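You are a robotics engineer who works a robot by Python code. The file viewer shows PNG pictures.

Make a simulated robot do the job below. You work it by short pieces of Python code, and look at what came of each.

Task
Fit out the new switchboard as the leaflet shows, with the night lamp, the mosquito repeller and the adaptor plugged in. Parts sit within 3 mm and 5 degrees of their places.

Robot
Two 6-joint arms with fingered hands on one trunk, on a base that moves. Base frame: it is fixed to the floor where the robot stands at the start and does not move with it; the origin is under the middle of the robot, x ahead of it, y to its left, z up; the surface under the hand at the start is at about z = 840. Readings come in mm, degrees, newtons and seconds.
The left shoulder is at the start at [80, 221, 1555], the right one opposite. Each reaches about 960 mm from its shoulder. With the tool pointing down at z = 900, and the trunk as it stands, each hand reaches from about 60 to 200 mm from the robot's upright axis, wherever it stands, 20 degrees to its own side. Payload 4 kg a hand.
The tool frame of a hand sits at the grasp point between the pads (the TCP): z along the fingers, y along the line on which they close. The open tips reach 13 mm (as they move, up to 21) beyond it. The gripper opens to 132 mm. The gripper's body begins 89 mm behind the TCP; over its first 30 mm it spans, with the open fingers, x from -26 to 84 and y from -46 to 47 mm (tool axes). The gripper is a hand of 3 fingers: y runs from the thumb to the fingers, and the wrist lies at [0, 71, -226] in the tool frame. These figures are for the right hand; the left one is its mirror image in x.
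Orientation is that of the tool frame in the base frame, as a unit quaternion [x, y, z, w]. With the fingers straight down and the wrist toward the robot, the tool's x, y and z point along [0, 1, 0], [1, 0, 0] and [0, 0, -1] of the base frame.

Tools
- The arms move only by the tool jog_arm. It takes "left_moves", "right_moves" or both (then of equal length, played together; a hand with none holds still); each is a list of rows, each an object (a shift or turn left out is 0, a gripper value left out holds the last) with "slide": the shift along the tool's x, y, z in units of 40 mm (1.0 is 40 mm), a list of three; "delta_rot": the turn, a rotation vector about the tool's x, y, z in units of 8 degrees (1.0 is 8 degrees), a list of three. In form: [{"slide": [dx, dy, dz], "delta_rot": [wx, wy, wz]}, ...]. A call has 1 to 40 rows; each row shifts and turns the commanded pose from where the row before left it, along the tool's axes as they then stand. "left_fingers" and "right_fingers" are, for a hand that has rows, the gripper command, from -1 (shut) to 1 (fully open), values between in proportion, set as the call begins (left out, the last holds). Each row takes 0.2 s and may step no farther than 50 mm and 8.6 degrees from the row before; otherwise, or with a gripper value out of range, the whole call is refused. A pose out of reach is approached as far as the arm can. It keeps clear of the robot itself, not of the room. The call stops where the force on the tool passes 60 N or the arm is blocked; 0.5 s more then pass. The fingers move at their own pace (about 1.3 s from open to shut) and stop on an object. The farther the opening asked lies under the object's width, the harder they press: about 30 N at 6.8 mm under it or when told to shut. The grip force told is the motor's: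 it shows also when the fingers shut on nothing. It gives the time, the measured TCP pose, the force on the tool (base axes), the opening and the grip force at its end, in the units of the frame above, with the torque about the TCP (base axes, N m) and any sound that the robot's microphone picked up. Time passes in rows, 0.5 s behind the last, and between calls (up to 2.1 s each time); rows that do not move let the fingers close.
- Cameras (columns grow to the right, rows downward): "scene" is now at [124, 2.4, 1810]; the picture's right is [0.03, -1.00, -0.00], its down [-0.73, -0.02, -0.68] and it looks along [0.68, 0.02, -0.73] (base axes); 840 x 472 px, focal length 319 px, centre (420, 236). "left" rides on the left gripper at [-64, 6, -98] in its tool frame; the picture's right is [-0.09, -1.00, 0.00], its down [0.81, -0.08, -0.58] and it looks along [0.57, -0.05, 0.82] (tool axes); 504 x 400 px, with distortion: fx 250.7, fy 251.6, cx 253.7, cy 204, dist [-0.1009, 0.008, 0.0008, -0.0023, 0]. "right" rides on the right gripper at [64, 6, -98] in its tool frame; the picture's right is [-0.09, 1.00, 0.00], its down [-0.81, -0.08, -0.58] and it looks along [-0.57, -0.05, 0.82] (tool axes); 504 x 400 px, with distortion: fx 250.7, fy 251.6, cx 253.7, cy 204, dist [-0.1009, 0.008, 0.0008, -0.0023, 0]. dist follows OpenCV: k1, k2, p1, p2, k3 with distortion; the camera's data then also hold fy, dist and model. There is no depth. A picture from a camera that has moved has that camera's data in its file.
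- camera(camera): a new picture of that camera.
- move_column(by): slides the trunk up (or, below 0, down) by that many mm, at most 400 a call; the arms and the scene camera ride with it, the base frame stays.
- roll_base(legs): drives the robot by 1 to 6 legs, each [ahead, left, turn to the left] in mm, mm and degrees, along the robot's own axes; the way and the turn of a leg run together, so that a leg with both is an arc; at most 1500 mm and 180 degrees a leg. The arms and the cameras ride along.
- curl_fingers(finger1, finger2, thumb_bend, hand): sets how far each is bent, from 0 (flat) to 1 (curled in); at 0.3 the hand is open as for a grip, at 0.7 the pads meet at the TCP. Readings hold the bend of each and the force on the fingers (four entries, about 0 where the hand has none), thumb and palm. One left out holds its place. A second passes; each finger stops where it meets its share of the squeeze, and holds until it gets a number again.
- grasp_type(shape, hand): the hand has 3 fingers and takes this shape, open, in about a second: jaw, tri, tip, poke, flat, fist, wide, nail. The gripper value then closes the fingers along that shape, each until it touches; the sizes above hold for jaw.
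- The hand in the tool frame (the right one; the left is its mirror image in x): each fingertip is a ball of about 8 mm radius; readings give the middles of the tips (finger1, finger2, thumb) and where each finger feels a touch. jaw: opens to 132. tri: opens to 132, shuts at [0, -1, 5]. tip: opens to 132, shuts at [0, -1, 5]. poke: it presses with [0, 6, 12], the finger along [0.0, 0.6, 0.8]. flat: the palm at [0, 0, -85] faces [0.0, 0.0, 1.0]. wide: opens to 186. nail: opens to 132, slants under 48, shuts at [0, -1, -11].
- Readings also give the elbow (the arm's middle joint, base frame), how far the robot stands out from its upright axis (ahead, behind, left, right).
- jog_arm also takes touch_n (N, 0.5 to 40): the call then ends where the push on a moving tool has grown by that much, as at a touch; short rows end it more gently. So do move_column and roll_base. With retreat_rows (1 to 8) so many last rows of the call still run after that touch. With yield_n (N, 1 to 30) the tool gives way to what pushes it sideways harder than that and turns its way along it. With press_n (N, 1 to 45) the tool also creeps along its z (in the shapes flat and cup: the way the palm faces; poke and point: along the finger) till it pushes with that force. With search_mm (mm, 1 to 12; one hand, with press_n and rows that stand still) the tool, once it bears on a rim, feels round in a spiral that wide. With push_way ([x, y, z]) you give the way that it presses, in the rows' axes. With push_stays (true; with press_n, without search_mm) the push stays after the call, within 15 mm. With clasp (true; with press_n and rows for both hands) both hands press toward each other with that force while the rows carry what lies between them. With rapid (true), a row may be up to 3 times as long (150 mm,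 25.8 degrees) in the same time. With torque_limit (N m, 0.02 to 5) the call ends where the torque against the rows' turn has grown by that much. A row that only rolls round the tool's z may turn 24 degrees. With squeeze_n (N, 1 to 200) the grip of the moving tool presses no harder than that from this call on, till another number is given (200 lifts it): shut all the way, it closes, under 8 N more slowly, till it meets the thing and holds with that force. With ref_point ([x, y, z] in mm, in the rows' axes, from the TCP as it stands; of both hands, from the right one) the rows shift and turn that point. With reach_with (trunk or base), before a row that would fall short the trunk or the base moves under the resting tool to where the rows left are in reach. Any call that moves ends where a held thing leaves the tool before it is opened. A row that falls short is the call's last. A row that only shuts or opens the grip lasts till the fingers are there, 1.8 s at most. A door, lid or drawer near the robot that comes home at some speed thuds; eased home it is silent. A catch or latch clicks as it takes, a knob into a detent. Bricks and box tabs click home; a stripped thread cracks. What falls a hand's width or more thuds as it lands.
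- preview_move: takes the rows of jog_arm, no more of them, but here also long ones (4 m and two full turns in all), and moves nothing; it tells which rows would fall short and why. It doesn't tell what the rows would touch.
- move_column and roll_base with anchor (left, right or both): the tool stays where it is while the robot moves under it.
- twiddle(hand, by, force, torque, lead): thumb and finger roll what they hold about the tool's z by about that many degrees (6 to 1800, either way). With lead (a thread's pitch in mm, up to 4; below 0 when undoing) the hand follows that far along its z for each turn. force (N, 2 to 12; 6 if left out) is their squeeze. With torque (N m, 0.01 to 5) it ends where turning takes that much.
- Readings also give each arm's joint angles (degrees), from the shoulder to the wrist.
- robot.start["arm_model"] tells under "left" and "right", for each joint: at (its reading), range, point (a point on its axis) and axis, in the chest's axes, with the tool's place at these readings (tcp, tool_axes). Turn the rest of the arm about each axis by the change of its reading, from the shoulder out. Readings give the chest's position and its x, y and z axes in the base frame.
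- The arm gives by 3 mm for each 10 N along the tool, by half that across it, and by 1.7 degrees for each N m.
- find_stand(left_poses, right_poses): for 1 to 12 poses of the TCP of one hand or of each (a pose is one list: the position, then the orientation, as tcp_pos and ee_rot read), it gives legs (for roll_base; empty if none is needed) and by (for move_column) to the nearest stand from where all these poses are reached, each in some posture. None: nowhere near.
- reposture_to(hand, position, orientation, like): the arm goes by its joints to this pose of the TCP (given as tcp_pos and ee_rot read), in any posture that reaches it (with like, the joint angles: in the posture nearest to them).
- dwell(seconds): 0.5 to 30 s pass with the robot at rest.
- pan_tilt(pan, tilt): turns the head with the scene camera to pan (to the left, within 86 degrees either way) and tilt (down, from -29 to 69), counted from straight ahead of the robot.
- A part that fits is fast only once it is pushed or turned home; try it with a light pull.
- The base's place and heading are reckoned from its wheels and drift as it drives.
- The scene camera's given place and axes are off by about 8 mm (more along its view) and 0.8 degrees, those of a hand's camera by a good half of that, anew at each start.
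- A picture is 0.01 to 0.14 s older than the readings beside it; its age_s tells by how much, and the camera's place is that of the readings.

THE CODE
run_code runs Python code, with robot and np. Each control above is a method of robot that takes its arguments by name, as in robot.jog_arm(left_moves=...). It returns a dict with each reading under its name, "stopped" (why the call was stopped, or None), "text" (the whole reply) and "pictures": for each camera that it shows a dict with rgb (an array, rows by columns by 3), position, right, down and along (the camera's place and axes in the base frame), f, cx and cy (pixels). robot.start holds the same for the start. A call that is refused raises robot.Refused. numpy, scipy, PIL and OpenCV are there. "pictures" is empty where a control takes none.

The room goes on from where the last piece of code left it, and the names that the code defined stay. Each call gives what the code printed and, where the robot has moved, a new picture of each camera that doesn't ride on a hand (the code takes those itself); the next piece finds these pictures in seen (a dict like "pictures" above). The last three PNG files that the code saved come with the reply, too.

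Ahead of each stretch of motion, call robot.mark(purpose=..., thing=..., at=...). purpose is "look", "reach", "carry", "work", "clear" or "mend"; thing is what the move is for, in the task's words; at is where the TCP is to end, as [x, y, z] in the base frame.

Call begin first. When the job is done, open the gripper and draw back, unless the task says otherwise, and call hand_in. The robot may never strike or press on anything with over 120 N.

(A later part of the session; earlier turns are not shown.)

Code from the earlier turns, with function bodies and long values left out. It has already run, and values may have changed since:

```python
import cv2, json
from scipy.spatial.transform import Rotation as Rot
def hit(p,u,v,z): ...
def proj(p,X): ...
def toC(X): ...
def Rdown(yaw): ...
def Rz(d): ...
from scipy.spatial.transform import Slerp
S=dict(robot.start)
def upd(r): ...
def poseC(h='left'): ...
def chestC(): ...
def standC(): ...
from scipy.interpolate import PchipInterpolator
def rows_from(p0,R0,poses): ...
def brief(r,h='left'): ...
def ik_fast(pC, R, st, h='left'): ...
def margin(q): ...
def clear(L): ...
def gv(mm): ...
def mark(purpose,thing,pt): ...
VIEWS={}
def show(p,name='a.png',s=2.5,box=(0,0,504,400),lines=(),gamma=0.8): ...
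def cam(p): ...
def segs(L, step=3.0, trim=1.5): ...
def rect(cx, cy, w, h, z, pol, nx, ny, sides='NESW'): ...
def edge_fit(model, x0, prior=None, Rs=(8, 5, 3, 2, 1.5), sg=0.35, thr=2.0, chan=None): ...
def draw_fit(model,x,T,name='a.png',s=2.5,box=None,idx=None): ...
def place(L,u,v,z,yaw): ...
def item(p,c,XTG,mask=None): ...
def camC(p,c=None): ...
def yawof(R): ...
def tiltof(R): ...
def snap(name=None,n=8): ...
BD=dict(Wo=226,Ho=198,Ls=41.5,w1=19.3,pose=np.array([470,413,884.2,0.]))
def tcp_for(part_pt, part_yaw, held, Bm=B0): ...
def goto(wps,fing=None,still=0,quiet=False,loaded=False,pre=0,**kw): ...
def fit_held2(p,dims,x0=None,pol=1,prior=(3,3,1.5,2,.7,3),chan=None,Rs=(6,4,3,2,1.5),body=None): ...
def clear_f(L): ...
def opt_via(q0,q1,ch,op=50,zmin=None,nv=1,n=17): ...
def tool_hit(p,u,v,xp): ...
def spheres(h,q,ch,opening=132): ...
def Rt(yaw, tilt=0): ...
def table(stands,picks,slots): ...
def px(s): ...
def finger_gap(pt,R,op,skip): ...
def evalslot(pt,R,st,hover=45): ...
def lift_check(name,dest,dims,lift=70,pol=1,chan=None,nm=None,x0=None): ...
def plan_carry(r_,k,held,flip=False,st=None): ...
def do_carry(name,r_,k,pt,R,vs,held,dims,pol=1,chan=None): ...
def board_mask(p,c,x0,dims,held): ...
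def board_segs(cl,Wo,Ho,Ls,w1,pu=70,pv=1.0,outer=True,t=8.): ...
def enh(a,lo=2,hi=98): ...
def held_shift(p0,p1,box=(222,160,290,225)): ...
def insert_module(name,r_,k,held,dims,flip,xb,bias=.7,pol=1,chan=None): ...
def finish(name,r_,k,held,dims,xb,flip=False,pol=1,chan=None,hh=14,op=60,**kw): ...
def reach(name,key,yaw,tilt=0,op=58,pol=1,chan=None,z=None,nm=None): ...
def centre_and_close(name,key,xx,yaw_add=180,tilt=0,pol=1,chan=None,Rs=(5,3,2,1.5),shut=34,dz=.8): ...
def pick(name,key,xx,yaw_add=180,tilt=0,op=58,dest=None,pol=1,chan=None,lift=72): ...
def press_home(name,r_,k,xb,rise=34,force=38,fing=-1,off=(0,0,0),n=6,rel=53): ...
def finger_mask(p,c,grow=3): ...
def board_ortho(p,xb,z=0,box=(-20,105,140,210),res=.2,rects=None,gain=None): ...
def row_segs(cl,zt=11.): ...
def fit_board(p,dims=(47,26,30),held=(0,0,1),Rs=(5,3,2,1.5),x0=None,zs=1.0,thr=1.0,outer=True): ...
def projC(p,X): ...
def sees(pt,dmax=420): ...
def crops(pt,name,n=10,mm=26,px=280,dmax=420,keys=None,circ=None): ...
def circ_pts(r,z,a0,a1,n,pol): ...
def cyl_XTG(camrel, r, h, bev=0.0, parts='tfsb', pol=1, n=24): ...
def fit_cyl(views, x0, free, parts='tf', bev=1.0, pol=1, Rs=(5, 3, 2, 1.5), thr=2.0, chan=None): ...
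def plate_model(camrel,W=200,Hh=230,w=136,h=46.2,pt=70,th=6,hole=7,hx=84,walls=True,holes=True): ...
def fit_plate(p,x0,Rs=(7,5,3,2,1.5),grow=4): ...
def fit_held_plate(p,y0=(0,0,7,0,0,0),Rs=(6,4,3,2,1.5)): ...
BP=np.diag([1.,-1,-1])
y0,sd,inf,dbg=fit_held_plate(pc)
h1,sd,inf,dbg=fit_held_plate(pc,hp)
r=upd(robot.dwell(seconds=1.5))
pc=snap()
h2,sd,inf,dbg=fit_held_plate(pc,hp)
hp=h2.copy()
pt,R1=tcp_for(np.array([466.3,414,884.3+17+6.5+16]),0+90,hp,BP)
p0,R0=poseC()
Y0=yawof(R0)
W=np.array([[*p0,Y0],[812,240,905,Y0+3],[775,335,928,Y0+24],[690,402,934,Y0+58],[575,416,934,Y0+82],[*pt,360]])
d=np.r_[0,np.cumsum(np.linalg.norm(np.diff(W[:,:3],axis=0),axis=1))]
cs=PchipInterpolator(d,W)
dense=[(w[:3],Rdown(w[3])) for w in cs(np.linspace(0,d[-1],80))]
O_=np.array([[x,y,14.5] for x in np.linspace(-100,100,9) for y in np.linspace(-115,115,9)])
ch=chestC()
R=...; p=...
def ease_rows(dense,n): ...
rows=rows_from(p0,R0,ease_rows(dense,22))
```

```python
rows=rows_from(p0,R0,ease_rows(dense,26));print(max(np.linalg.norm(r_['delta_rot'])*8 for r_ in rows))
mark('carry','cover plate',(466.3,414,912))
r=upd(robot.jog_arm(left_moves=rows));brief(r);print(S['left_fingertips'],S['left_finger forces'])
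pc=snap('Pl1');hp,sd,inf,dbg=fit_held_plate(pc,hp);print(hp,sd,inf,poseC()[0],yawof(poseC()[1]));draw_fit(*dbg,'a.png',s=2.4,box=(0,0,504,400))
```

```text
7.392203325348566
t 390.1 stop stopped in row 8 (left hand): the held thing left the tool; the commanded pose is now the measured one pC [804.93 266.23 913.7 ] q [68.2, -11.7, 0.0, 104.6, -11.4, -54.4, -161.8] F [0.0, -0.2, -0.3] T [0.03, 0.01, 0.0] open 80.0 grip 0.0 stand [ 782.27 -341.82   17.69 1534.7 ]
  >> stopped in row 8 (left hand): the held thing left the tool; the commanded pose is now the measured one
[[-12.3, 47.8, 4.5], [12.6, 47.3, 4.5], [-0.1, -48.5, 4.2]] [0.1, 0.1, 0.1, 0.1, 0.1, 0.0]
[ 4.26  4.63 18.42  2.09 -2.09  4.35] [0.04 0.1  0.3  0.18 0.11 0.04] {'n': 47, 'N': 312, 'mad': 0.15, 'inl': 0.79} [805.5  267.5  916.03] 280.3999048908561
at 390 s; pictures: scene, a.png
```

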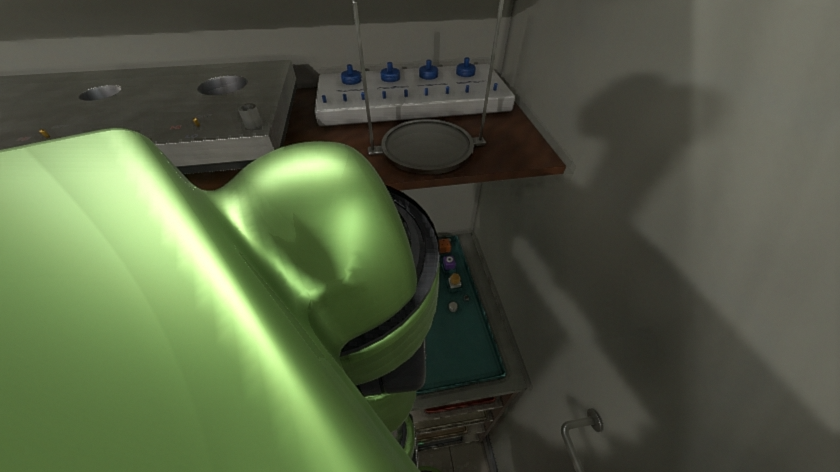

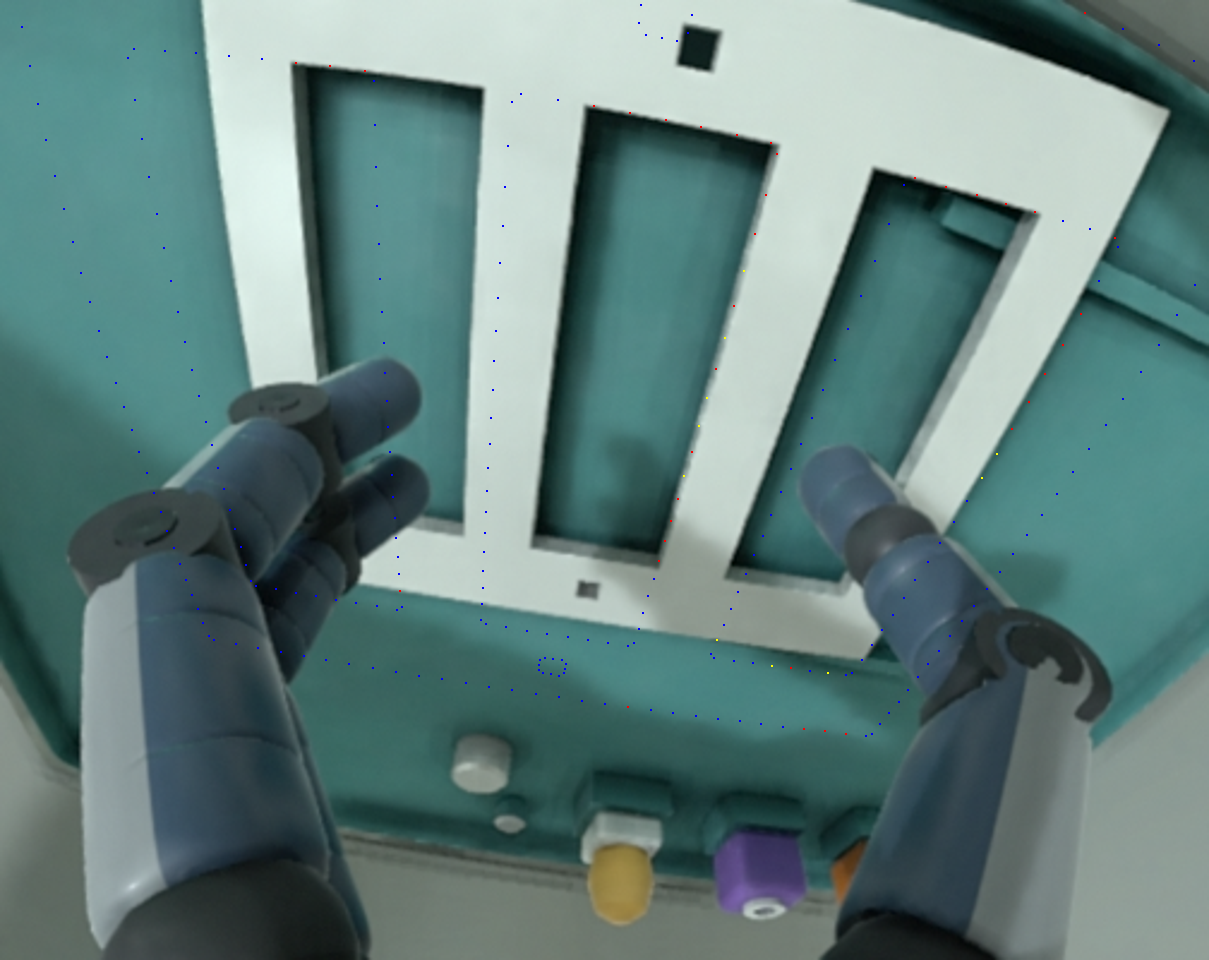

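```python
print(r['text'])
def hitC(p,x,y,z):
    c=cam(p);B=hit(c,x,y,z);return toC(B)
for nm,(x,y) in dict(h1=(699/2.4,47/2.4),h2=(588/2.4,590/2.4)).items(): print(nm,hitC(pc,x,y,856))
a=hitC(pc,699/2.4,47/2.4,856);b=hitC(pc,588/2.4,590/2.4,856);cen=(a+b)/2;yw=np.degrees(np.arctan2(*(b-a)[1::-1]));print(cen,yw)
def fit_plate6(p,x0,Rs=(10,7,5,3,2,1.5),grow=4):
    c=cam(p);mk=finger_mask(p,c,grow);x0=np.array(x0,float);X,T_,G=segs(plate_model(None,hole=8.1,hx=83.9,walls=False))
    def model(x):
        M=Rz(x[3])@Rot.from_rotvec(np.radians([x[4],x[5],0])).as_matrix();return [item(p,c,(X@M.T+x[:3],T_@M.T,G),mk)]
    x,sd,inf,T=edge_fit(model,x0,lambda x:(x-x0)/[9,9,5,3,3,3],Rs);return x,sd,inf,(model,x,T)
xp,sd,inf,dbg=fit_plate6(pc,(*cen,yw,2,0));print(xp,sd,inf);draw_fit(*dbg,'a.png',s=2.4,box=(0,0,504,400))
```

```text
time_s: 390.1
left_tcp_pos: [1099.1, -339.8, 913.7]
left_ee_rot: [0.96, -0.279, 0.001, 0.0]
left_wrist_force: [0.0, -0.2, -0.3]
left_torque: [0.03, 0.01, 0.0]
left_opening: 80.0
left_grip_force: 0.0
left_shape: jaw
left_bend: [0.46, 0.46, 0.45]
left_finger forces: [0.1, 0.1, 0.1, 0.1, 0.1, 0.0]
left_fingertips: [[-12.3, 47.8, 4.5], [12.6, 47.3, 4.5], [-0.1, -48.5, 4.2]]
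left_joint angles: [68.2, -11.7, 0.0, 104.6, -11.4, -54.4, -161.8]
left_elbow: [808.8, -632.8, 1159.8]
right_tcp_pos: [575.6, -966.6, 702.7]
right_ee_rot: [0.859, 0.511, -0.003, 0.005]
right_wrist_force: [-1.1, -0.5, -0.3]
right_torque: [0.0, -0.02, -0.01]
right_opening: 131.9
right_grip_force: 0.0
right_shape: jaw
right_bend: [0.3, 0.3, 0.3]
right_finger forces: [0.1, 0.0, 0.0, 0.0, 0.1, 0.0]
right_fingertips: [[11.8, 74.0, 5.2], [-12.2, 74.1, 5.4], [0.0, -74.9, 4.3]]
right_joint angles: [5.6, -38.0, 0.0, 77.4, -1.9, -79.1, -1.2]
right_elbow: [477.1, -902.3, 1217.1]
left joints allow a turn about the tool's z of: [0.0, -100.0]
trunk travel left (down, up): [-788.0, 52.0]
robot x, y, heading: [669.4, -770.6, -25.1]
stands out: [290.0, 290.0, 651.0, 299.0]
chest position: [672.3, -771.6, 1534.7]
chest axes: [[0.9039, -0.4277, 0.0001], [0.4277, 0.9039, -0.0003], [0.0, 0.0003, 1.0]]
head pan, tilt: [62.1, 47.0]
stopped in row 8 (left hand): the held thing left the tool; the commanded pose is now the measured one
h1 [727.68 265.96 856.  ]
h2 [896.22 283.55 856.  ]
[811.95 274.76 856.  ] 5.955690637551779
[811.27 274.39 857.1    6.02   2.42   0.06] [0.03 0.03 0.05 0.02 0.04 0.04] {'n': 239, 'N': 312, 'mad': 0.12, 'inl': 0.97}
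at 390 s; pictures: a.png
```

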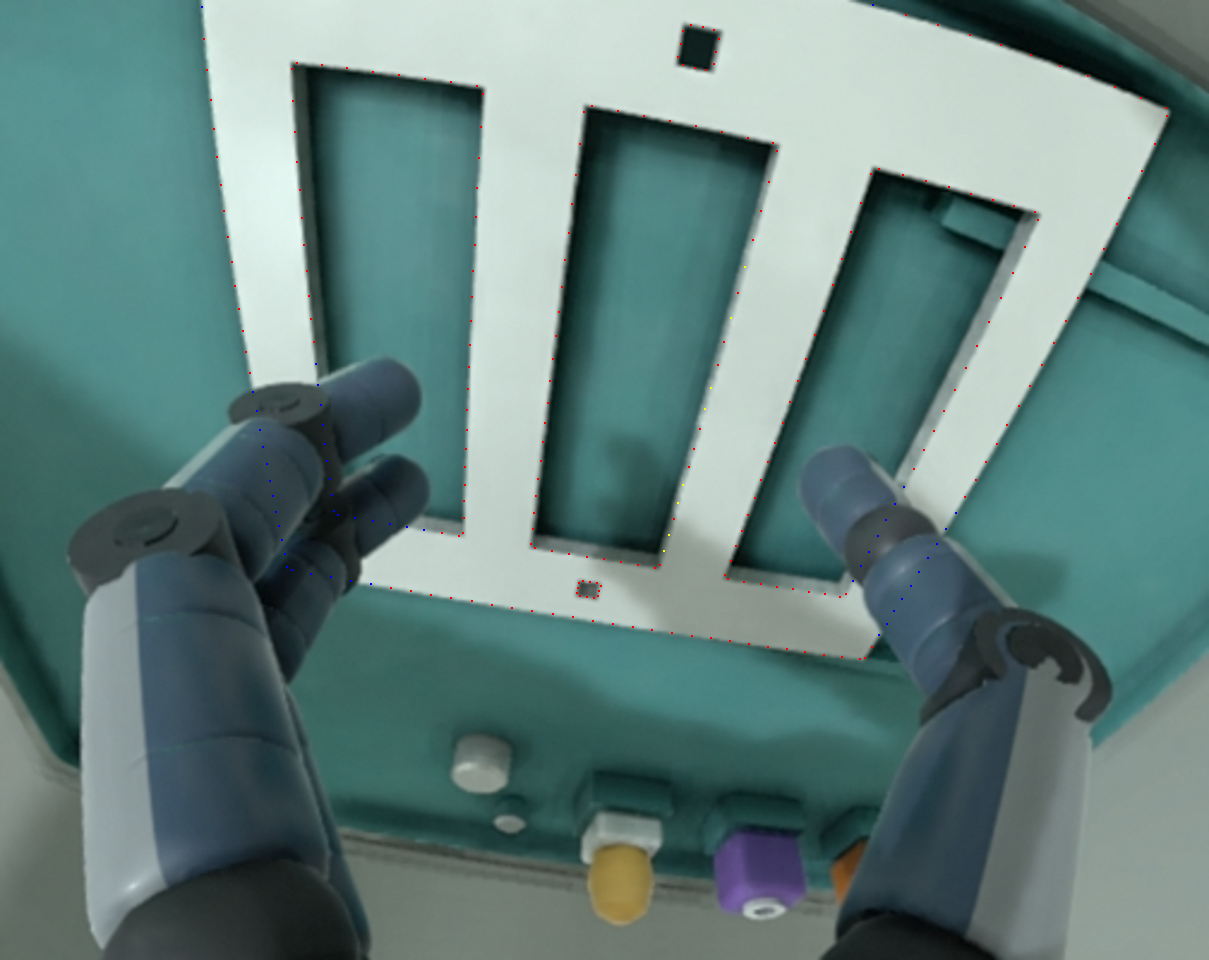

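```python
Mp=Rz(xp[3])@Rot.from_rotvec(np.radians([xp[4],xp[5],0])).as_matrix()
def plate_grip(xp,ztop=3.0,tilt=1.0):
    Mp=Rz(xp[3])@Rot.from_rotvec(np.radians([xp[4]-tilt,0,0])).as_matrix();Rg=Mp@BP.T
    return xp[:3]-Rg@[.4,0,ztop],Rg
g,Rg=plate_grip(xp);print(g,yawof(Rg),tiltof(Rg))
for tp in ([-12,60,5.4],[12,60,5.4],[0,-61,5.2],[0,52.5,6],[0,-52.5,4.1]):
    X=g+Rg@tp;print(X.round(1),'in plate',(Mp.T@(X-xp[:3])).round(1))
for dz in (0,20,50): q=ik_fast(g+[0,0,dz],Rg,standC());print(q.round(1),margin(q))
```

```text
[810.88 274.28 860.1 ] 276.01929193580145 [-0.15  1.41]
[805.2 213.5 853.2] in plate [-12.4 -60.   -1.4]
[829.1 216.  853.2] in plate [ 11.6 -60.   -1.3]
[804.5 335.1 856.4] in plate [-0.4 61.  -3.3]
[816.4 222.2 852.8] in plate [ -0.4 -52.5  -2.1]
[805.4 326.6 857.3] in plate [-0.4 52.5 -2. ]
[  66.6  -10.1    0.    93.8  -11.2  -43.4 -163. ] 9.020458243326573
[  66.7  -10.7    0.    97.7  -10.5  -46.7 -163.9] 8.107108666869124
[  66.7  -11.2    0.   103.2   -9.8  -51.6 -165.1] 6.913589321959819
at 390 s; pictures: none, as the robot has not moved
```

```python
mark('mend','cover plate',g)
goto([(g+[0,0,40],Rg,1),(g+[0,0,22],Rg,1),(g+[0,0,9],Rg,1),(g+[0,0,4],Rg,1)],fing=gv(104),quiet=True)
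pc=snap('low');xp,sd,inf,dbg=fit_plate6(pc,xp,Rs=(5,3,2,1.5));print(xp,inf,poseC()[0])
g,Rg=plate_grip(xp)
r=goto([(g-[0,0,.3],Rg,2)],touch_n=2.5)
print(S['left_fingertips'],S['left_finger forces'])
pc=snap('low');y0,sd,inf,dbg=fit_held_plate(pc,(.4,0,3,1,0,0));print(y0,inf,poseC()[0]);draw_fit(*dbg,'a.png',s=1.8,box=(0,0,504,400))
```

```text
[811.19 275.49 855.2    6.11   2.43  -0.09] {'n': 200, 'N': 312, 'mad': 0.2, 'inl': 0.99} [810.93 274.47 863.68]
t 392.8 stop stopped in row 2 (left hand): the force on the tool changed by as much as was asked; the commanded pose now lies on the row's line, as far along as the tool got pC [812.41 274.78 859.8 ] q [68.0, -10.0, 0.0, 93.5, -10.3, -43.2, -164.5] F [0.4, 0.0, 1.1] T [-0.07, 0.06, 0.01] open 105.0 grip 0.0 stand [ 782.27 -341.96   17.69 1536.5 ]
  >> stopped in row 2 (left hand): the force on the tool changed by as much as was asked; the commanded pose now lies on the row's line, as far along as the tool got
[[-11.3, 60.3, 5.2], [12.3, 59.9, 4.8], [0.5, -60.5, 4.6]] [0.7, 0.4, 0.0, 0.1, 0.0, 0.1]
[ 0.32  0.49  3.26  1.16 -0.07 -0.08] {'n': 194, 'N': 312, 'mad': 0.22, 'inl': 0.95} [811.29 275.69 858.61]
at 393 s; pictures: scene, a.png
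```

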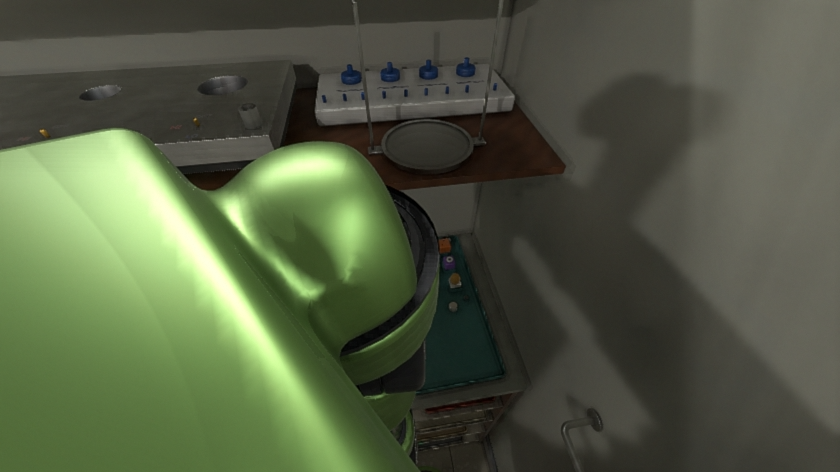

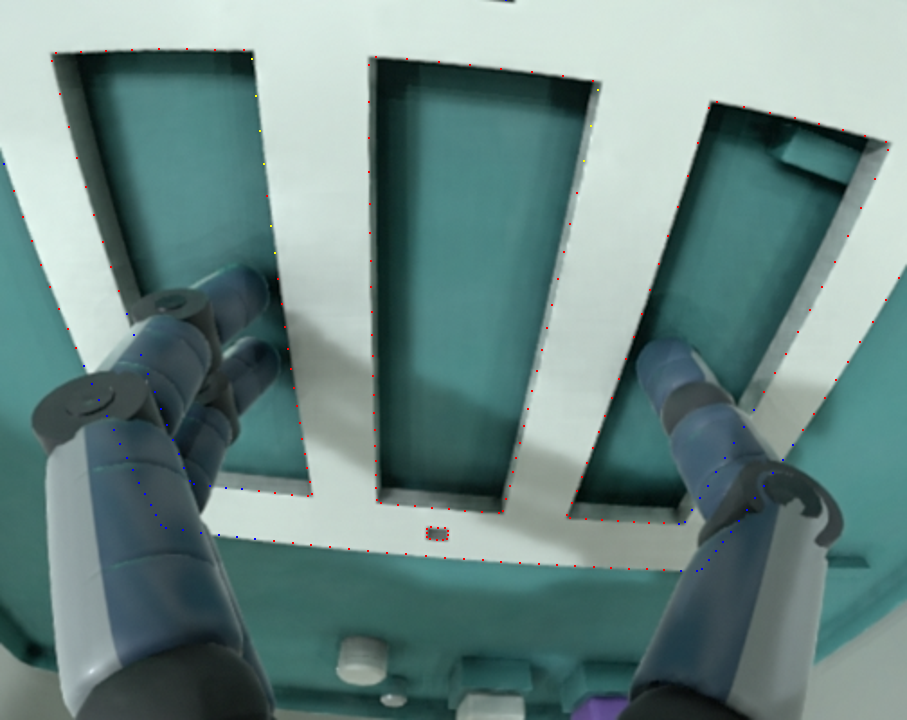

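```python
r=upd(robot.jog_arm(left_moves=[dict(slide=[0,0,0])]*2,left_fingers=gv(78),squeeze_n=22,press_n=3));brief(r)
print(S['left_fingertips'],S['left_finger forces'])
pc=snap('low');y0,sd,inf,dbg=fit_held_plate(pc,y0);print(y0,inf,poseC()[0])
p,R=poseC();mark('carry','cover plate',(466.3,414,910))
r=goto([(p+[0,0,32],R,4)])
print(S['left_fingertips'],S['left_finger forces'])
pc=snap('Gplate1');hp,sd,inf,dbg=fit_held_plate(pc,y0);print(hp,sd,inf);draw_fit(*dbg,'a.png',s=1.8,box=(0,0,504,400))
```

```text
t 394.4 stop None pC [812.68 274.49 859.9 ] q [67.9, -9.9, 0.0, 93.4, -10.2, -43.5, -164.6] F [-1.8, 0.6, 2.8] T [-0.17, 0.17, -0.06] open 87.6 grip 21.6 stand [ 782.2  -341.89   17.69 1536.6 ]
[[-12.5, 53.1, 5.7], [11.4, 52.8, 4.8], [0.4, -52.2, 4.1]] [12.5, 13.0, 0.0, 0.1, 21.5, 0.0]
[ 0.39  0.29  3.38  1.33 -0.1  -0.1 ] {'n': 189, 'N': 312, 'mad': 0.17, 'inl': 0.93} [812.05 275.32 860.01]
t 395.6 stop None pC [810.76 274.35 890.9 ] q [67.9, -11.1, 0.0, 99.7, -9.5, -48.1, -165.6] F [0.5, 0.8, -2.1] T [-0.01, -0.02, 0.01] open 87.6 grip 22.0 stand [ 782.34 -341.89   17.69 1535.9 ]
[[-12.5, 53.1, 5.7], [11.4, 52.8, 4.8], [0.4, -52.2, 4.1]] [11.0, 11.0, 0.1, 0.1, 22.0, 0.1]
[ 0.39  0.3   3.5   1.33 -0.12 -0.05] [0.03 0.03 0.03 0.03 0.03 0.02] {'n': 180, 'N': 312, 'mad': 0.15, 'inl': 0.92}
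at 396 s; pictures: scene, a.png
```

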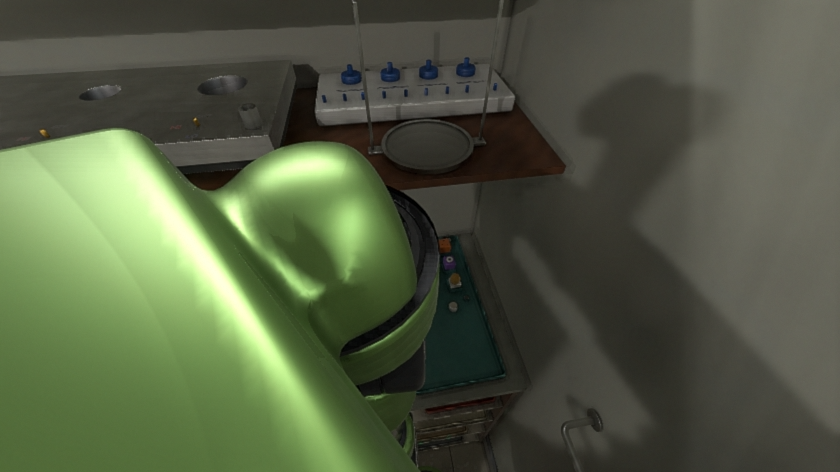

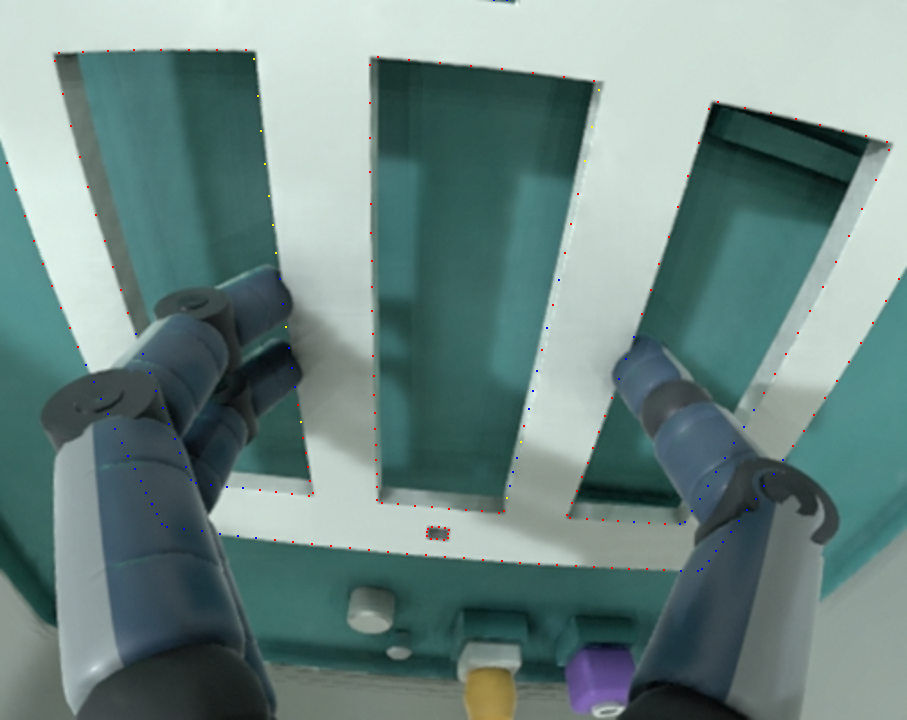

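```python
pt,R1=tcp_for(np.array([466.3,414,884.3+17+6.5+16]),90,hp,BP);print(pt,yawof(R1))
p0,R0=poseC();Y0=yawof(R0);Rrel=Rdown(yawof(R1)).T@R1
W=np.array([[*p0,Y0],[795,315,912,Y0+9],[755,372,926,Y0+31],[680,406,930,Y0+58],[575,416,930,Y0+79],[*pt,360+(yawof(R1)+180)%360-180]])
d=np.r_[0,np.cumsum(np.linalg.norm(np.diff(W[:,:3],axis=0),axis=1))];cs=PchipInterpolator(d,W)
dR0=Rot.from_matrix(R0@(Rdown(Y0)@Rrel).T).as_rotvec()
dense=[(w[:3],Rot.from_rotvec(dR0*max(0,1-i/25)).as_matrix()@Rdown(w[3])@Rrel) for i,w in enumerate(cs(np.linspace(0,d[-1],80)))]
ch=chestC()
for p,R in dense[::10]+dense[-1:]:
    X=O_@R.T+p;q=ik_fast(p,R,standC());c=clear(spheres('left',q,ch,90));m=X[:,0]<660
    print(p.round(0),round(yawof(R)),X[m,1].min().round(0) if m.any() else None,'maxv',X[:,1].max().round(0),'margin',round(margin(q)),q[3].round(),c['leaf'])
rows=rows_from(p0,R0,ease_rows(dense,27));print(max(np.linalg.norm(r_['slide'])*40 for r_ in rows),max(np.linalg.norm(r_['delta_rot'])*8 for r_ in rows))
t_=robot.preview_move(left_moves=rows)['text'];print(t_[:40]);assert t_.startswith('every row')
mark('carry','cover plate',(466.3,414,912))
r=upd(robot.jog_arm(left_moves=rows));brief(r);print(S['left_fingertips'],S['left_finger forces'])
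pc=snap('Pl1');hp,sd,inf,dbg=fit_held_plate(pc,hp);print(hp,sd,inf,poseC()[0],yawof(poseC()[1]));draw_fit(*dbg,'a.png',s=2.4,box=(0,0,504,400))
```

```text
[465.92 413.6  927.29] 359.9477772252245
[812. 275. 889.] 276 None maxv 400.0 margin 8 99.0 (139, 5)
[794. 318. 913.] 286 None maxv 456.0 margin 16 96.0 (135, 5)
[765. 362. 924.] 302 358.0 maxv 513.0 margin 31 89.0 (134, 5)
[723. 392. 929.] 320 315.0 maxv 542.0 margin 33 81.0 (127, 5)
[672. 407. 930.] 336 304.0 maxv 545.0 margin 28 73.0 (109, 2)
[620. 414. 930.] 349 305.0 maxv 535.0 margin 23 66.0 (79, 2)
[566. 416. 930.] 356 310.0 maxv 524.0 margin 18 59.0 (52, 2)
[514. 416. 929.] 359 313.0 maxv 518.0 margin 13 51.0 (35, 2)
[466. 414. 927.] 360 314.0 maxv 514.0 margin 8 42.0 (37, 2)
18.237597571010944 6.478439623546163
every row is in reach
left fingertips at
t 401.9 stop None pC [465.65 413.96 929.2 ] q [99.4, 35.8, 0.0, 44.4, -37.7, -65.2, -105.4] F [-1.4, 0.7, -1.4] T [0.01, 0.0, -0.02] open 87.6 grip 22.3 stand [ 782.27 -341.96   17.69 1536.  ]
[[-12.5, 53.1, 5.7], [11.4, 52.8, 4.8], [0.4, -52.2, 4.1]] [10.9, 10.8, 0.0, 0.1, 21.9, 0.1]
[ 0.51 -0.18  3.65  1.12 -0.19 -0.04] [0.03 0.04 0.04 0.03 0.03 0.02] {'n': 172, 'N': 312, 'mad': 0.21, 'inl': 0.85} [465.6  414.18 928.77] 359.6353177572827
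at 402 s; pictures: scene, a.png
```

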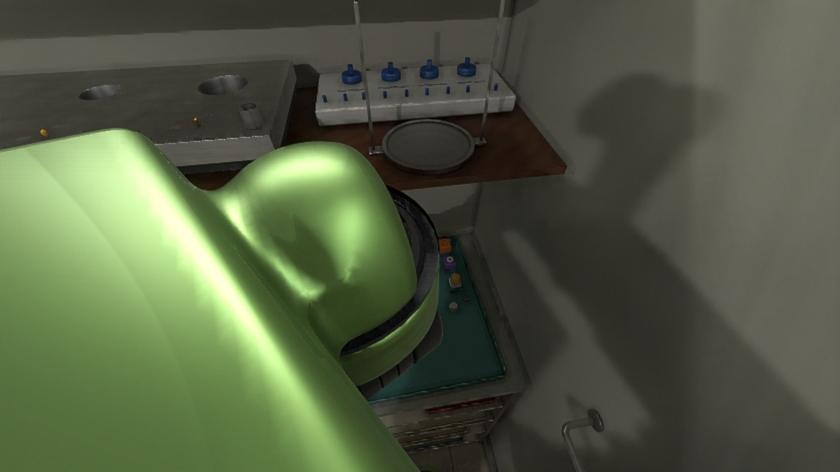

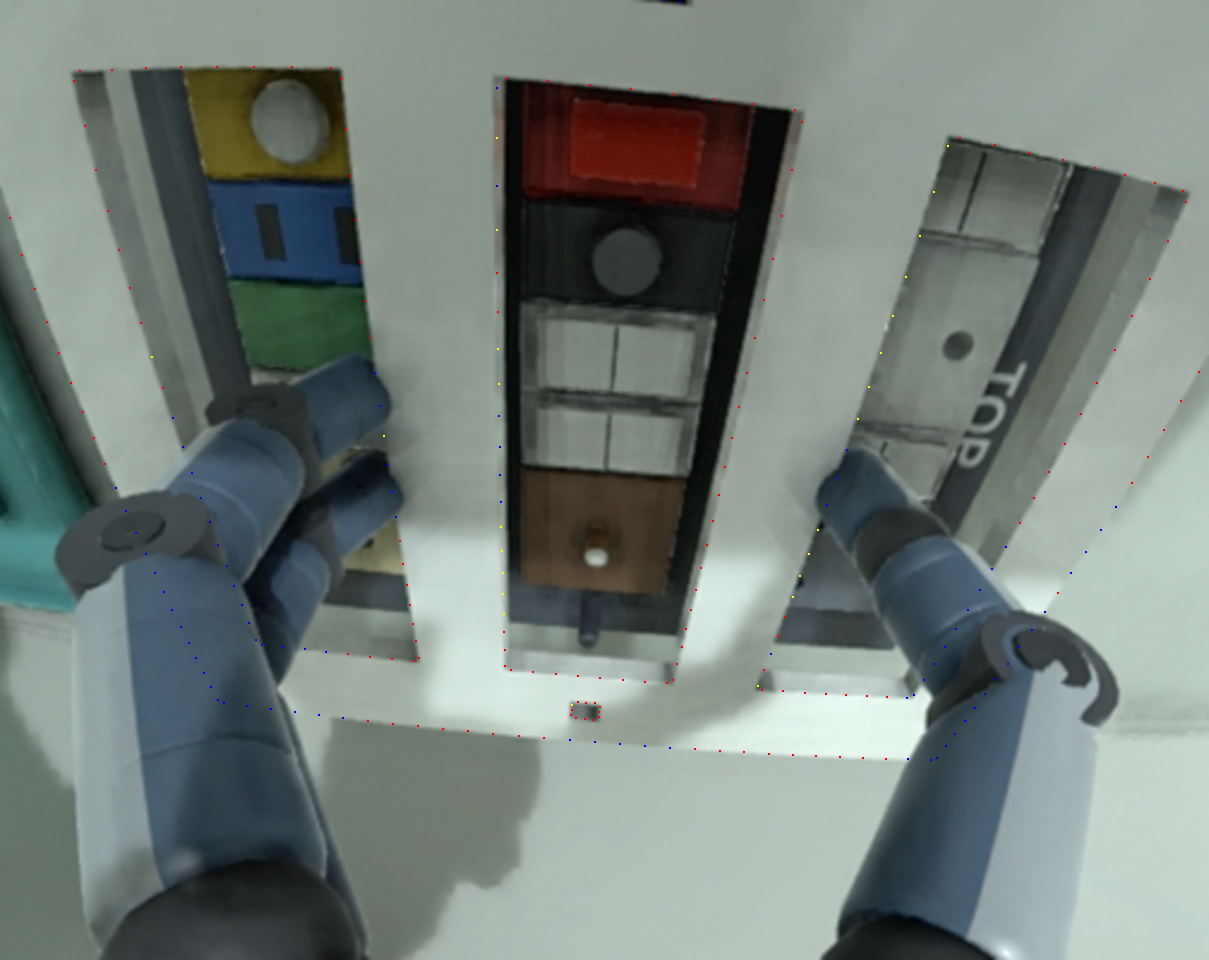

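```python
def plate_sil(cl,th,w=136,h=46.2,pt=70):
    # silhouette edges of the windows: near side top edges, far side bottom edges
    L=[]
    for k in(-1,0,1):
        cy=k*pt
        for side,vis in (('N',cl[1]<cy+h/2),('S',cl[1]>cy-h/2),('E',cl[0]<w/2),('W',cl[0]>-w/2)):
            if side=='E': L+=rect(0,cy,w,h,0,-1,20,8,side)
            else: L+=rect(0,cy,w-(16 if side in 'NS' else 0),h,-th if vis else 0,-1,20,8,side)
    return L
def fit_held_plate2(p,y0,th=6.5,Rs=(3,2,1.5),free_th=False):
    c=cam(p);s_=p['S'];R=Rot.from_quat(s_['left_ee_rot']).as_matrix();t=np.array(s_['left_tcp_pos']);mk=finger_mask(p,c,4)
    cl=BP@(R.T@(c['position']-t)-y0[:3]);y0=np.r_[y0[:6],th,46.2]
    def model(y):
        X,T_,G=segs(plate_sil(cl,y[6],h=y[7]));M=R@Rot.from_rotvec(np.radians(y[3:6])).as_matrix()@BP
        return [(p,c,X@M.T+R@y[:3]+t,T_@M.T,G,mk)]
    y,sd,inf,T=edge_fit(model,y0,lambda y:(y-y0)/[2,2,.3,.3,.3,1,2 if free_th else .01,.5],Rs);return y,sd,inf,(model,y,T)
hpA=np.array([0.39,0.3,3.5,1.33,-0.12,-0.05])
y,sd,inf,dbg=fit_held_plate2(pc,hpA,free_th=True);print(y,sd,inf);draw_fit(*dbg,'b.png',s=2.4,box=(0,0,504,330))
def win_mask(p,c,hp,th=6.5,shr=1.0):
    s_=p['S'];R=Rot.from_quat(s_['left_ee_rot']).as_matrix();t=np.array(s_['left_tcp_pos']);M=R@Rot.from_rotvec(np.radians(hp[3:6])).as_matrix()@BP
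    vis=np.zeros((400,504),np.uint8)
    for k in(-1,0,1):
        m=np.ones((400,504),np.uint8)
        for z in(0,-th):
            X,_,_=segs(rect(0,k*70,136-2*shr,46.2-2*shr,z,0,12,6),trim=0);a=np.zeros((400,504),np.uint8)
            cv2.fillPoly(a,[proj(c,X@M.T+R@hp[:3]+t).round().astype(np.int32)],1);m&=a
        vis|=m
    return ((1-cv2.erode(vis,np.ones((3,3),np.uint8)))|finger_mask(p,c,3)).astype(np.uint8)
def face_segs(cl,zt=11.,Wf=44.7):
    L=[]
    for r_ in range(3):
        x_=(r_-1)*70
        for side,sg in(('E',1),('W',-1)):
            if (cl[0]-(x_+sg*22.4))*sg<0: L+=rect(x_,0,Wf,130,zt,-1 if False else 1,4,30,side)
        L+=rect(x_,0,40,134.6,zt,0,10,4,'N')
    for r_,ys in ((2,(-45,-22.5)),(1,(-45,-22.5,22.5))):
        for y_ in ys: L+=[(((r_-1)*70-20,y_,zt-.3),((r_-1)*70+20,y_,zt-.3),0,10)]
    return L
def fit_board_pl(p,hp,x0,Rs=(5,3,2,1.5),frame=True):
    c=cam(p);x0=np.array(x0,float);mk=win_mask(p,c,hp);cl=camC(p)-x0[:3]
    L=face_segs(cl)+(rect(0,0,BD['Wo'],BD['Ho'],0,-1,45,40,'NEW') if frame else [])
    model=lambda x:[item(p,c,place(L,*x[:4]),mk)]
    x,sd,inf,T=edge_fit(model,x0,lambda x:(x-x0)/[4,4,1.5,.5],Rs,thr=1.5);return x,sd,inf,(model,x,T)
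xb,sd,inf,dbg=fit_board_pl(pc,y[:6],(466.3,414,884.3,0));print(xb,sd,inf);draw_fit(*dbg,'a.png',s=2.4,box=(0,0,504,330))
def plate_now(hp):
    p,R=poseC();M=R@Rot.from_rotvec(np.radians(hp[3:6])).as_matrix()@BP
    return p+R@hp[:3],np.degrees(np.arctan2(M[1,0],M[0,0]))-90,np.degrees(M[:2,2])
print(plate_now(y),plate_now(hpA))
```

```text
[ 0.52  0.04  3.91  1.14 -0.06 -0.05  7.15 46.39] [0.03 0.03 0.09 0.08 0.08 0.02 0.26 0.09] {'n': 119, 'N': 168, 'mad': 0.11, 'inl': 0.99}
[466.61 412.58 883.63  -0.17] [0.03 0.06 0.05 0.04] {'n': 205, 'N': 325, 'mad': 0.26, 'inl': 0.87}
(array([465.73, 414.72, 924.86]), np.float64(-0.31260775024885845), array([-0.06, -0.3 ])) (array([465.98, 414.59, 925.28]), np.float64(-0.3083970102254483), array([ 0.13, -0.23]))
at 402 s; pictures: b.png, a.png
```

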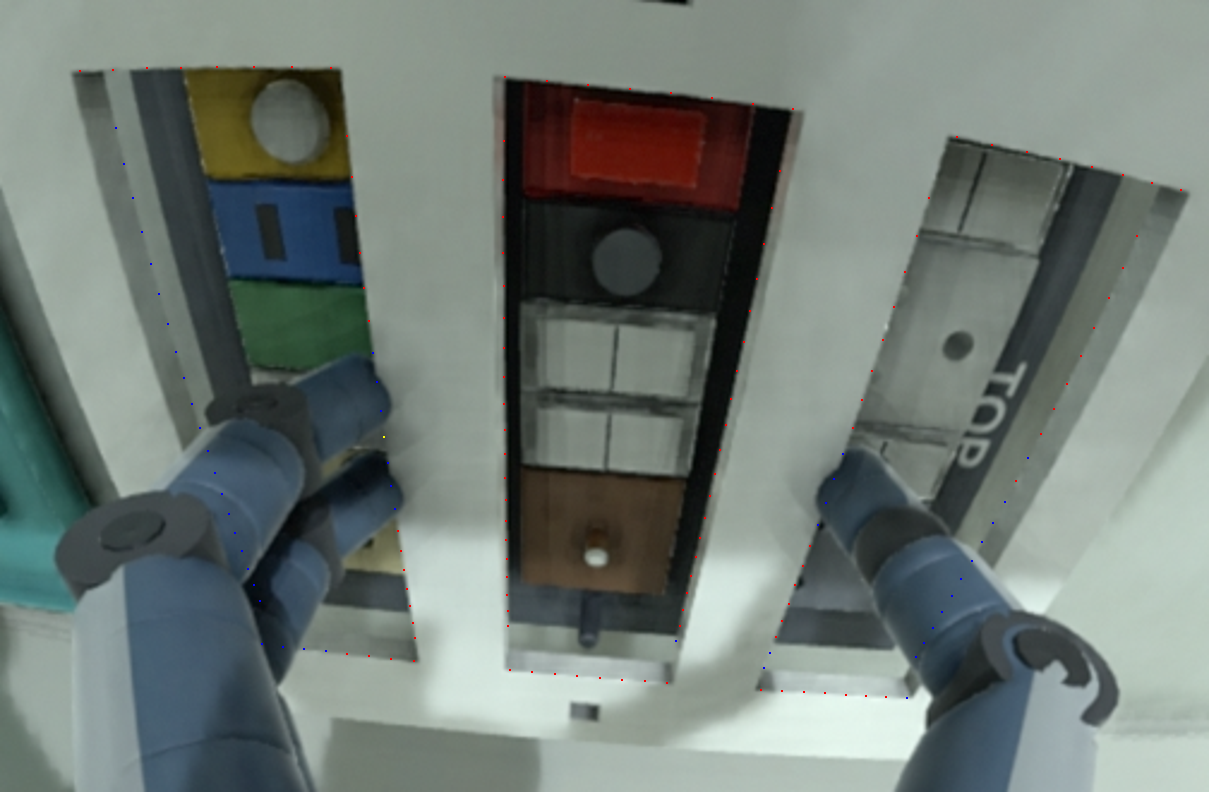

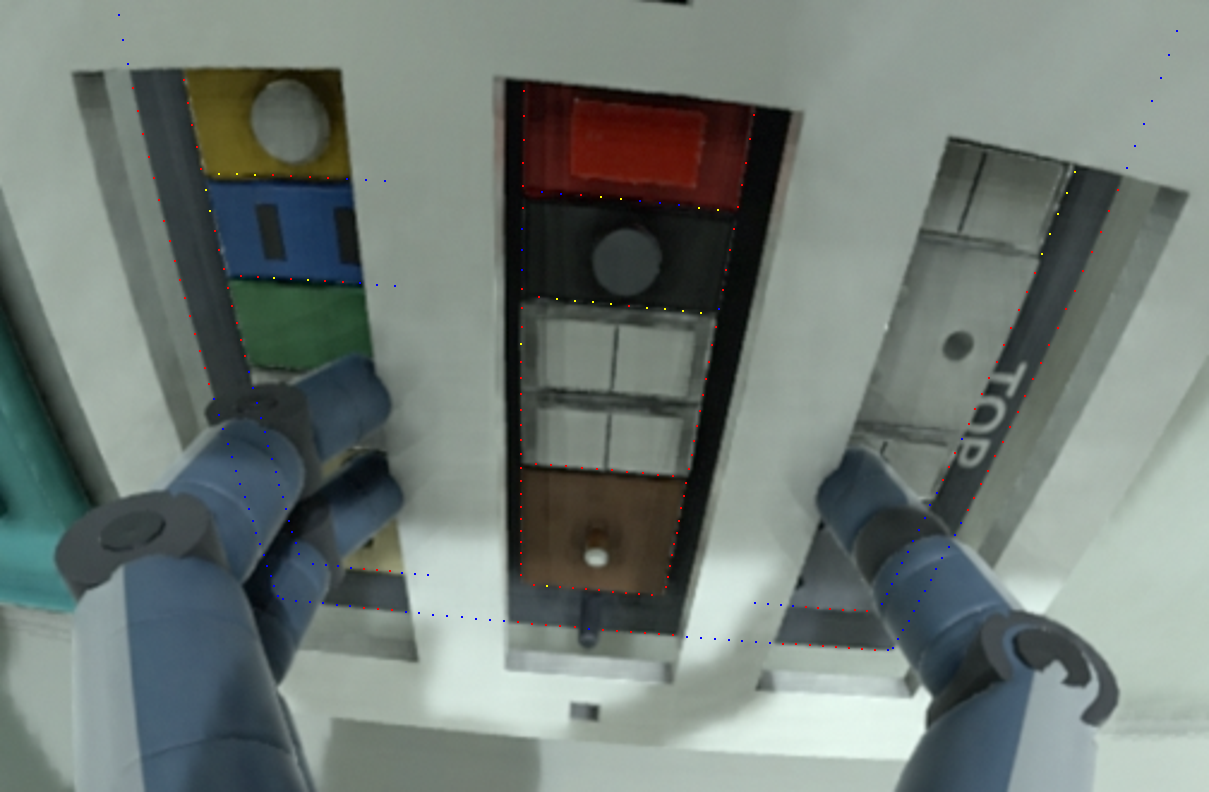

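```python
for z in (897,899,901,903,905): print(z,projC(pc,xb[:3]*[1,1,0]+[0,84,z])[0]*2.4)
hp=y[:6].copy();TH_=7.2
pt,R1=tcp_for(np.array([xb[0],xb[1],xb[2]+17+3.5+TH_]),90+xb[3],hp,BP);p,_=poseC();print(pt-p)
mark('carry','cover plate',pt-[0,0,6])
r=goto([(np.r_[pt[:2],p[2]-3],R1,1),(pt,R1,3)],touch_n=4)
pc=snap('Pl2');y,sd,inf,dbg=fit_held_plate2(pc,hp,th=TH_);print(y,inf)
xb,sd,inf,dbg=fit_board_pl(pc,y[:6],xb,Rs=(4,3,2,1.5));print(xb,sd,inf);draw_fit(*dbg,'a.png',s=2.4,box=(0,0,504,330))
P_,yw,tl=plate_now(y);print(P_-xb[:3],yw-xb[3],tl)
```

```text
897 [589.01 630.91]
899 [588.63 635.66]
901 [588.25 640.49]
903 [587.86 645.4 ]
905 [587.47 650.38]
[  0.89  -2.12 -13.52]
t 403.1 stop None pC [466.01 412.25 914.8 ] q [99.3, 37.2, 0.0, 39.5, -39.0, -63.3, -102.8] F [0.2, -0.3, -0.3] T [0.0, 0.0, 0.01] open 87.6 grip 22.2 stand [ 782.2  -341.89   17.69 1536.  ]
[ 0.54  0.04  3.94  1.14 -0.09 -0.03  7.2  46.41] {'n': 134, 'N': 168, 'mad': 0.1, 'inl': 1.0}
[464.51 413.37 884.66  -0.11] [0.03 0.06 0.06 0.04] {'n': 142, 'N': 325, 'mad': 0.29, 'inl': 0.81}
[-0.    0.61 28.12] 0.30962646578954023 [-0.11  0.32]
at 403 s; pictures: scene, a.png
```

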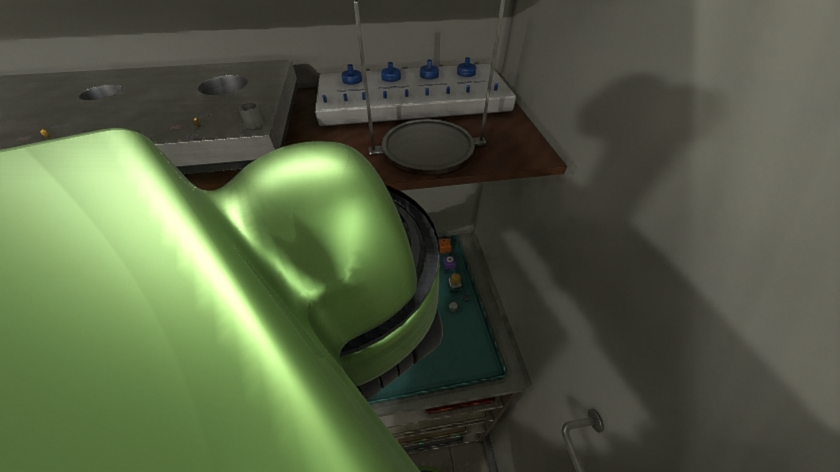

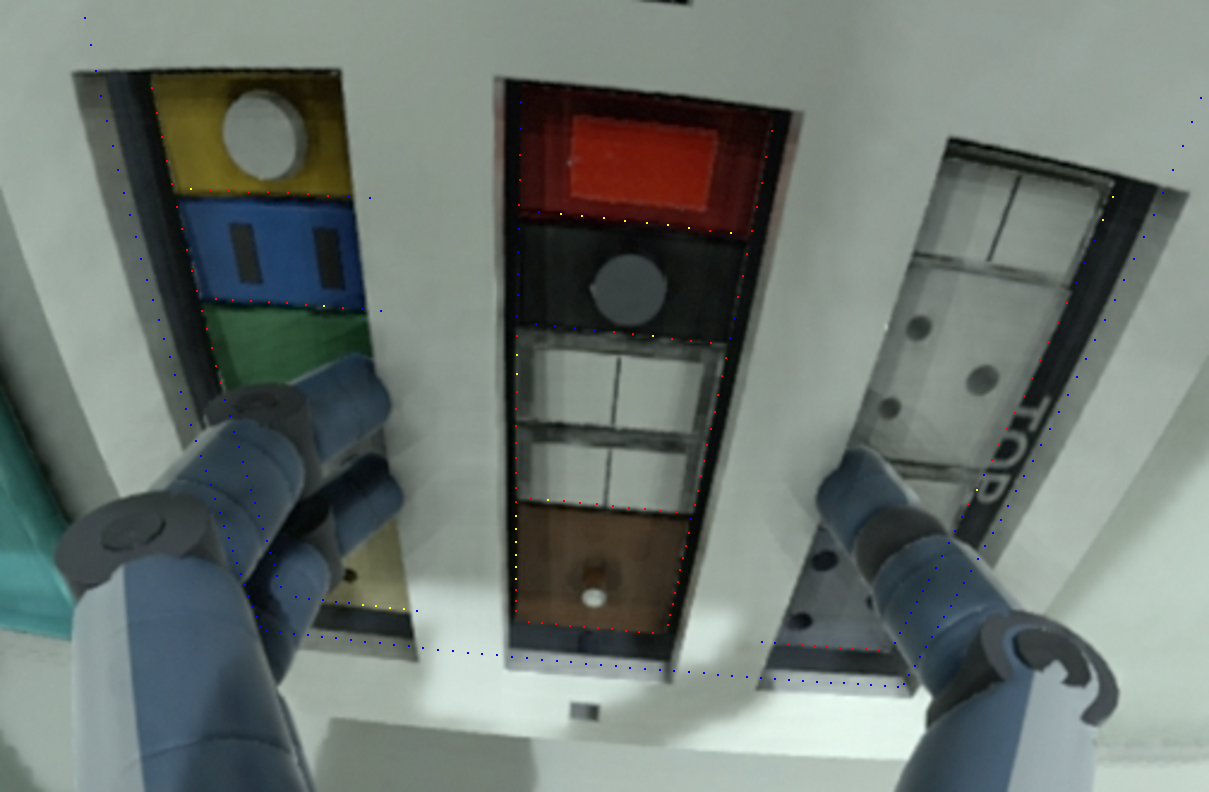

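```python
hp=y[:6].copy()
pt,R1=tcp_for(np.array([xb[0],xb[1]+.1,xb[2]+26]),90+xb[3],hp,BP);p,R=poseC()
R1=Rz(-(yw-xb[3]))@R
r=goto([(pt,R1,1),(pt,R1,1),(pt-[0,0,8],R1,4)],touch_n=2.5)
print(S['left_fingertips'],S['left_finger forces'])
pc=snap('Pl3');y,sd,inf,dbg=fit_held_plate2(pc,hp,th=TH_);print(y,inf)
xb,sd,inf,dbg=fit_board_pl(pc,y[:6],xb,Rs=(4,3,2,1.5),frame=False);print(xb,sd,inf);draw_fit(*dbg,'a.png',s=2.4,box=(0,0,504,330))
P_,yw,tl=plate_now(y);print(P_-xb[:3],yw-xb[3],tl)
```

```text
t 404.4 stop stopped in row 4 (left hand): the force on the tool changed by as much as was asked; the commanded pose now lies on the row's line, as far along as the tool got pC [466.23 412.46 913.8 ] q [99.4, 36.6, 0.0, 40.3, -38.7, -62.8, -103.2] F [-0.5, -0.8, -1.6] T [0.0, 0.02, -0.02] open 87.7 grip 21.2 stand [ 782.27 -341.96   17.69 1536.  ]
  >> stopped in row 4 (left hand): the force on the tool changed by as much as was asked; the commanded pose now lies on the row's line, as far along as the tool got
[[-12.5, 53.1, 5.7], [11.4, 52.8, 4.8], [0.4, -52.2, 4.1]] [11.1, 11.1, 0.0, 0.1, 22.4, 0.0]
[ 0.52  0.05  3.91  1.17 -0.05 -0.05  7.2  46.42] {'n': 132, 'N': 168, 'mad': 0.11, 'inl': 1.0}
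[464.8  413.15 884.67  -0.22] [0.04 0.06 0.06 0.04] {'n': 142, 'N': 200, 'mad': 0.33, 'inl': 0.8}
[ 0.54  0.52 26.02] -0.060446301951844666 [-0.04 -0.06]
at 404 s; pictures: scene, a.png
```

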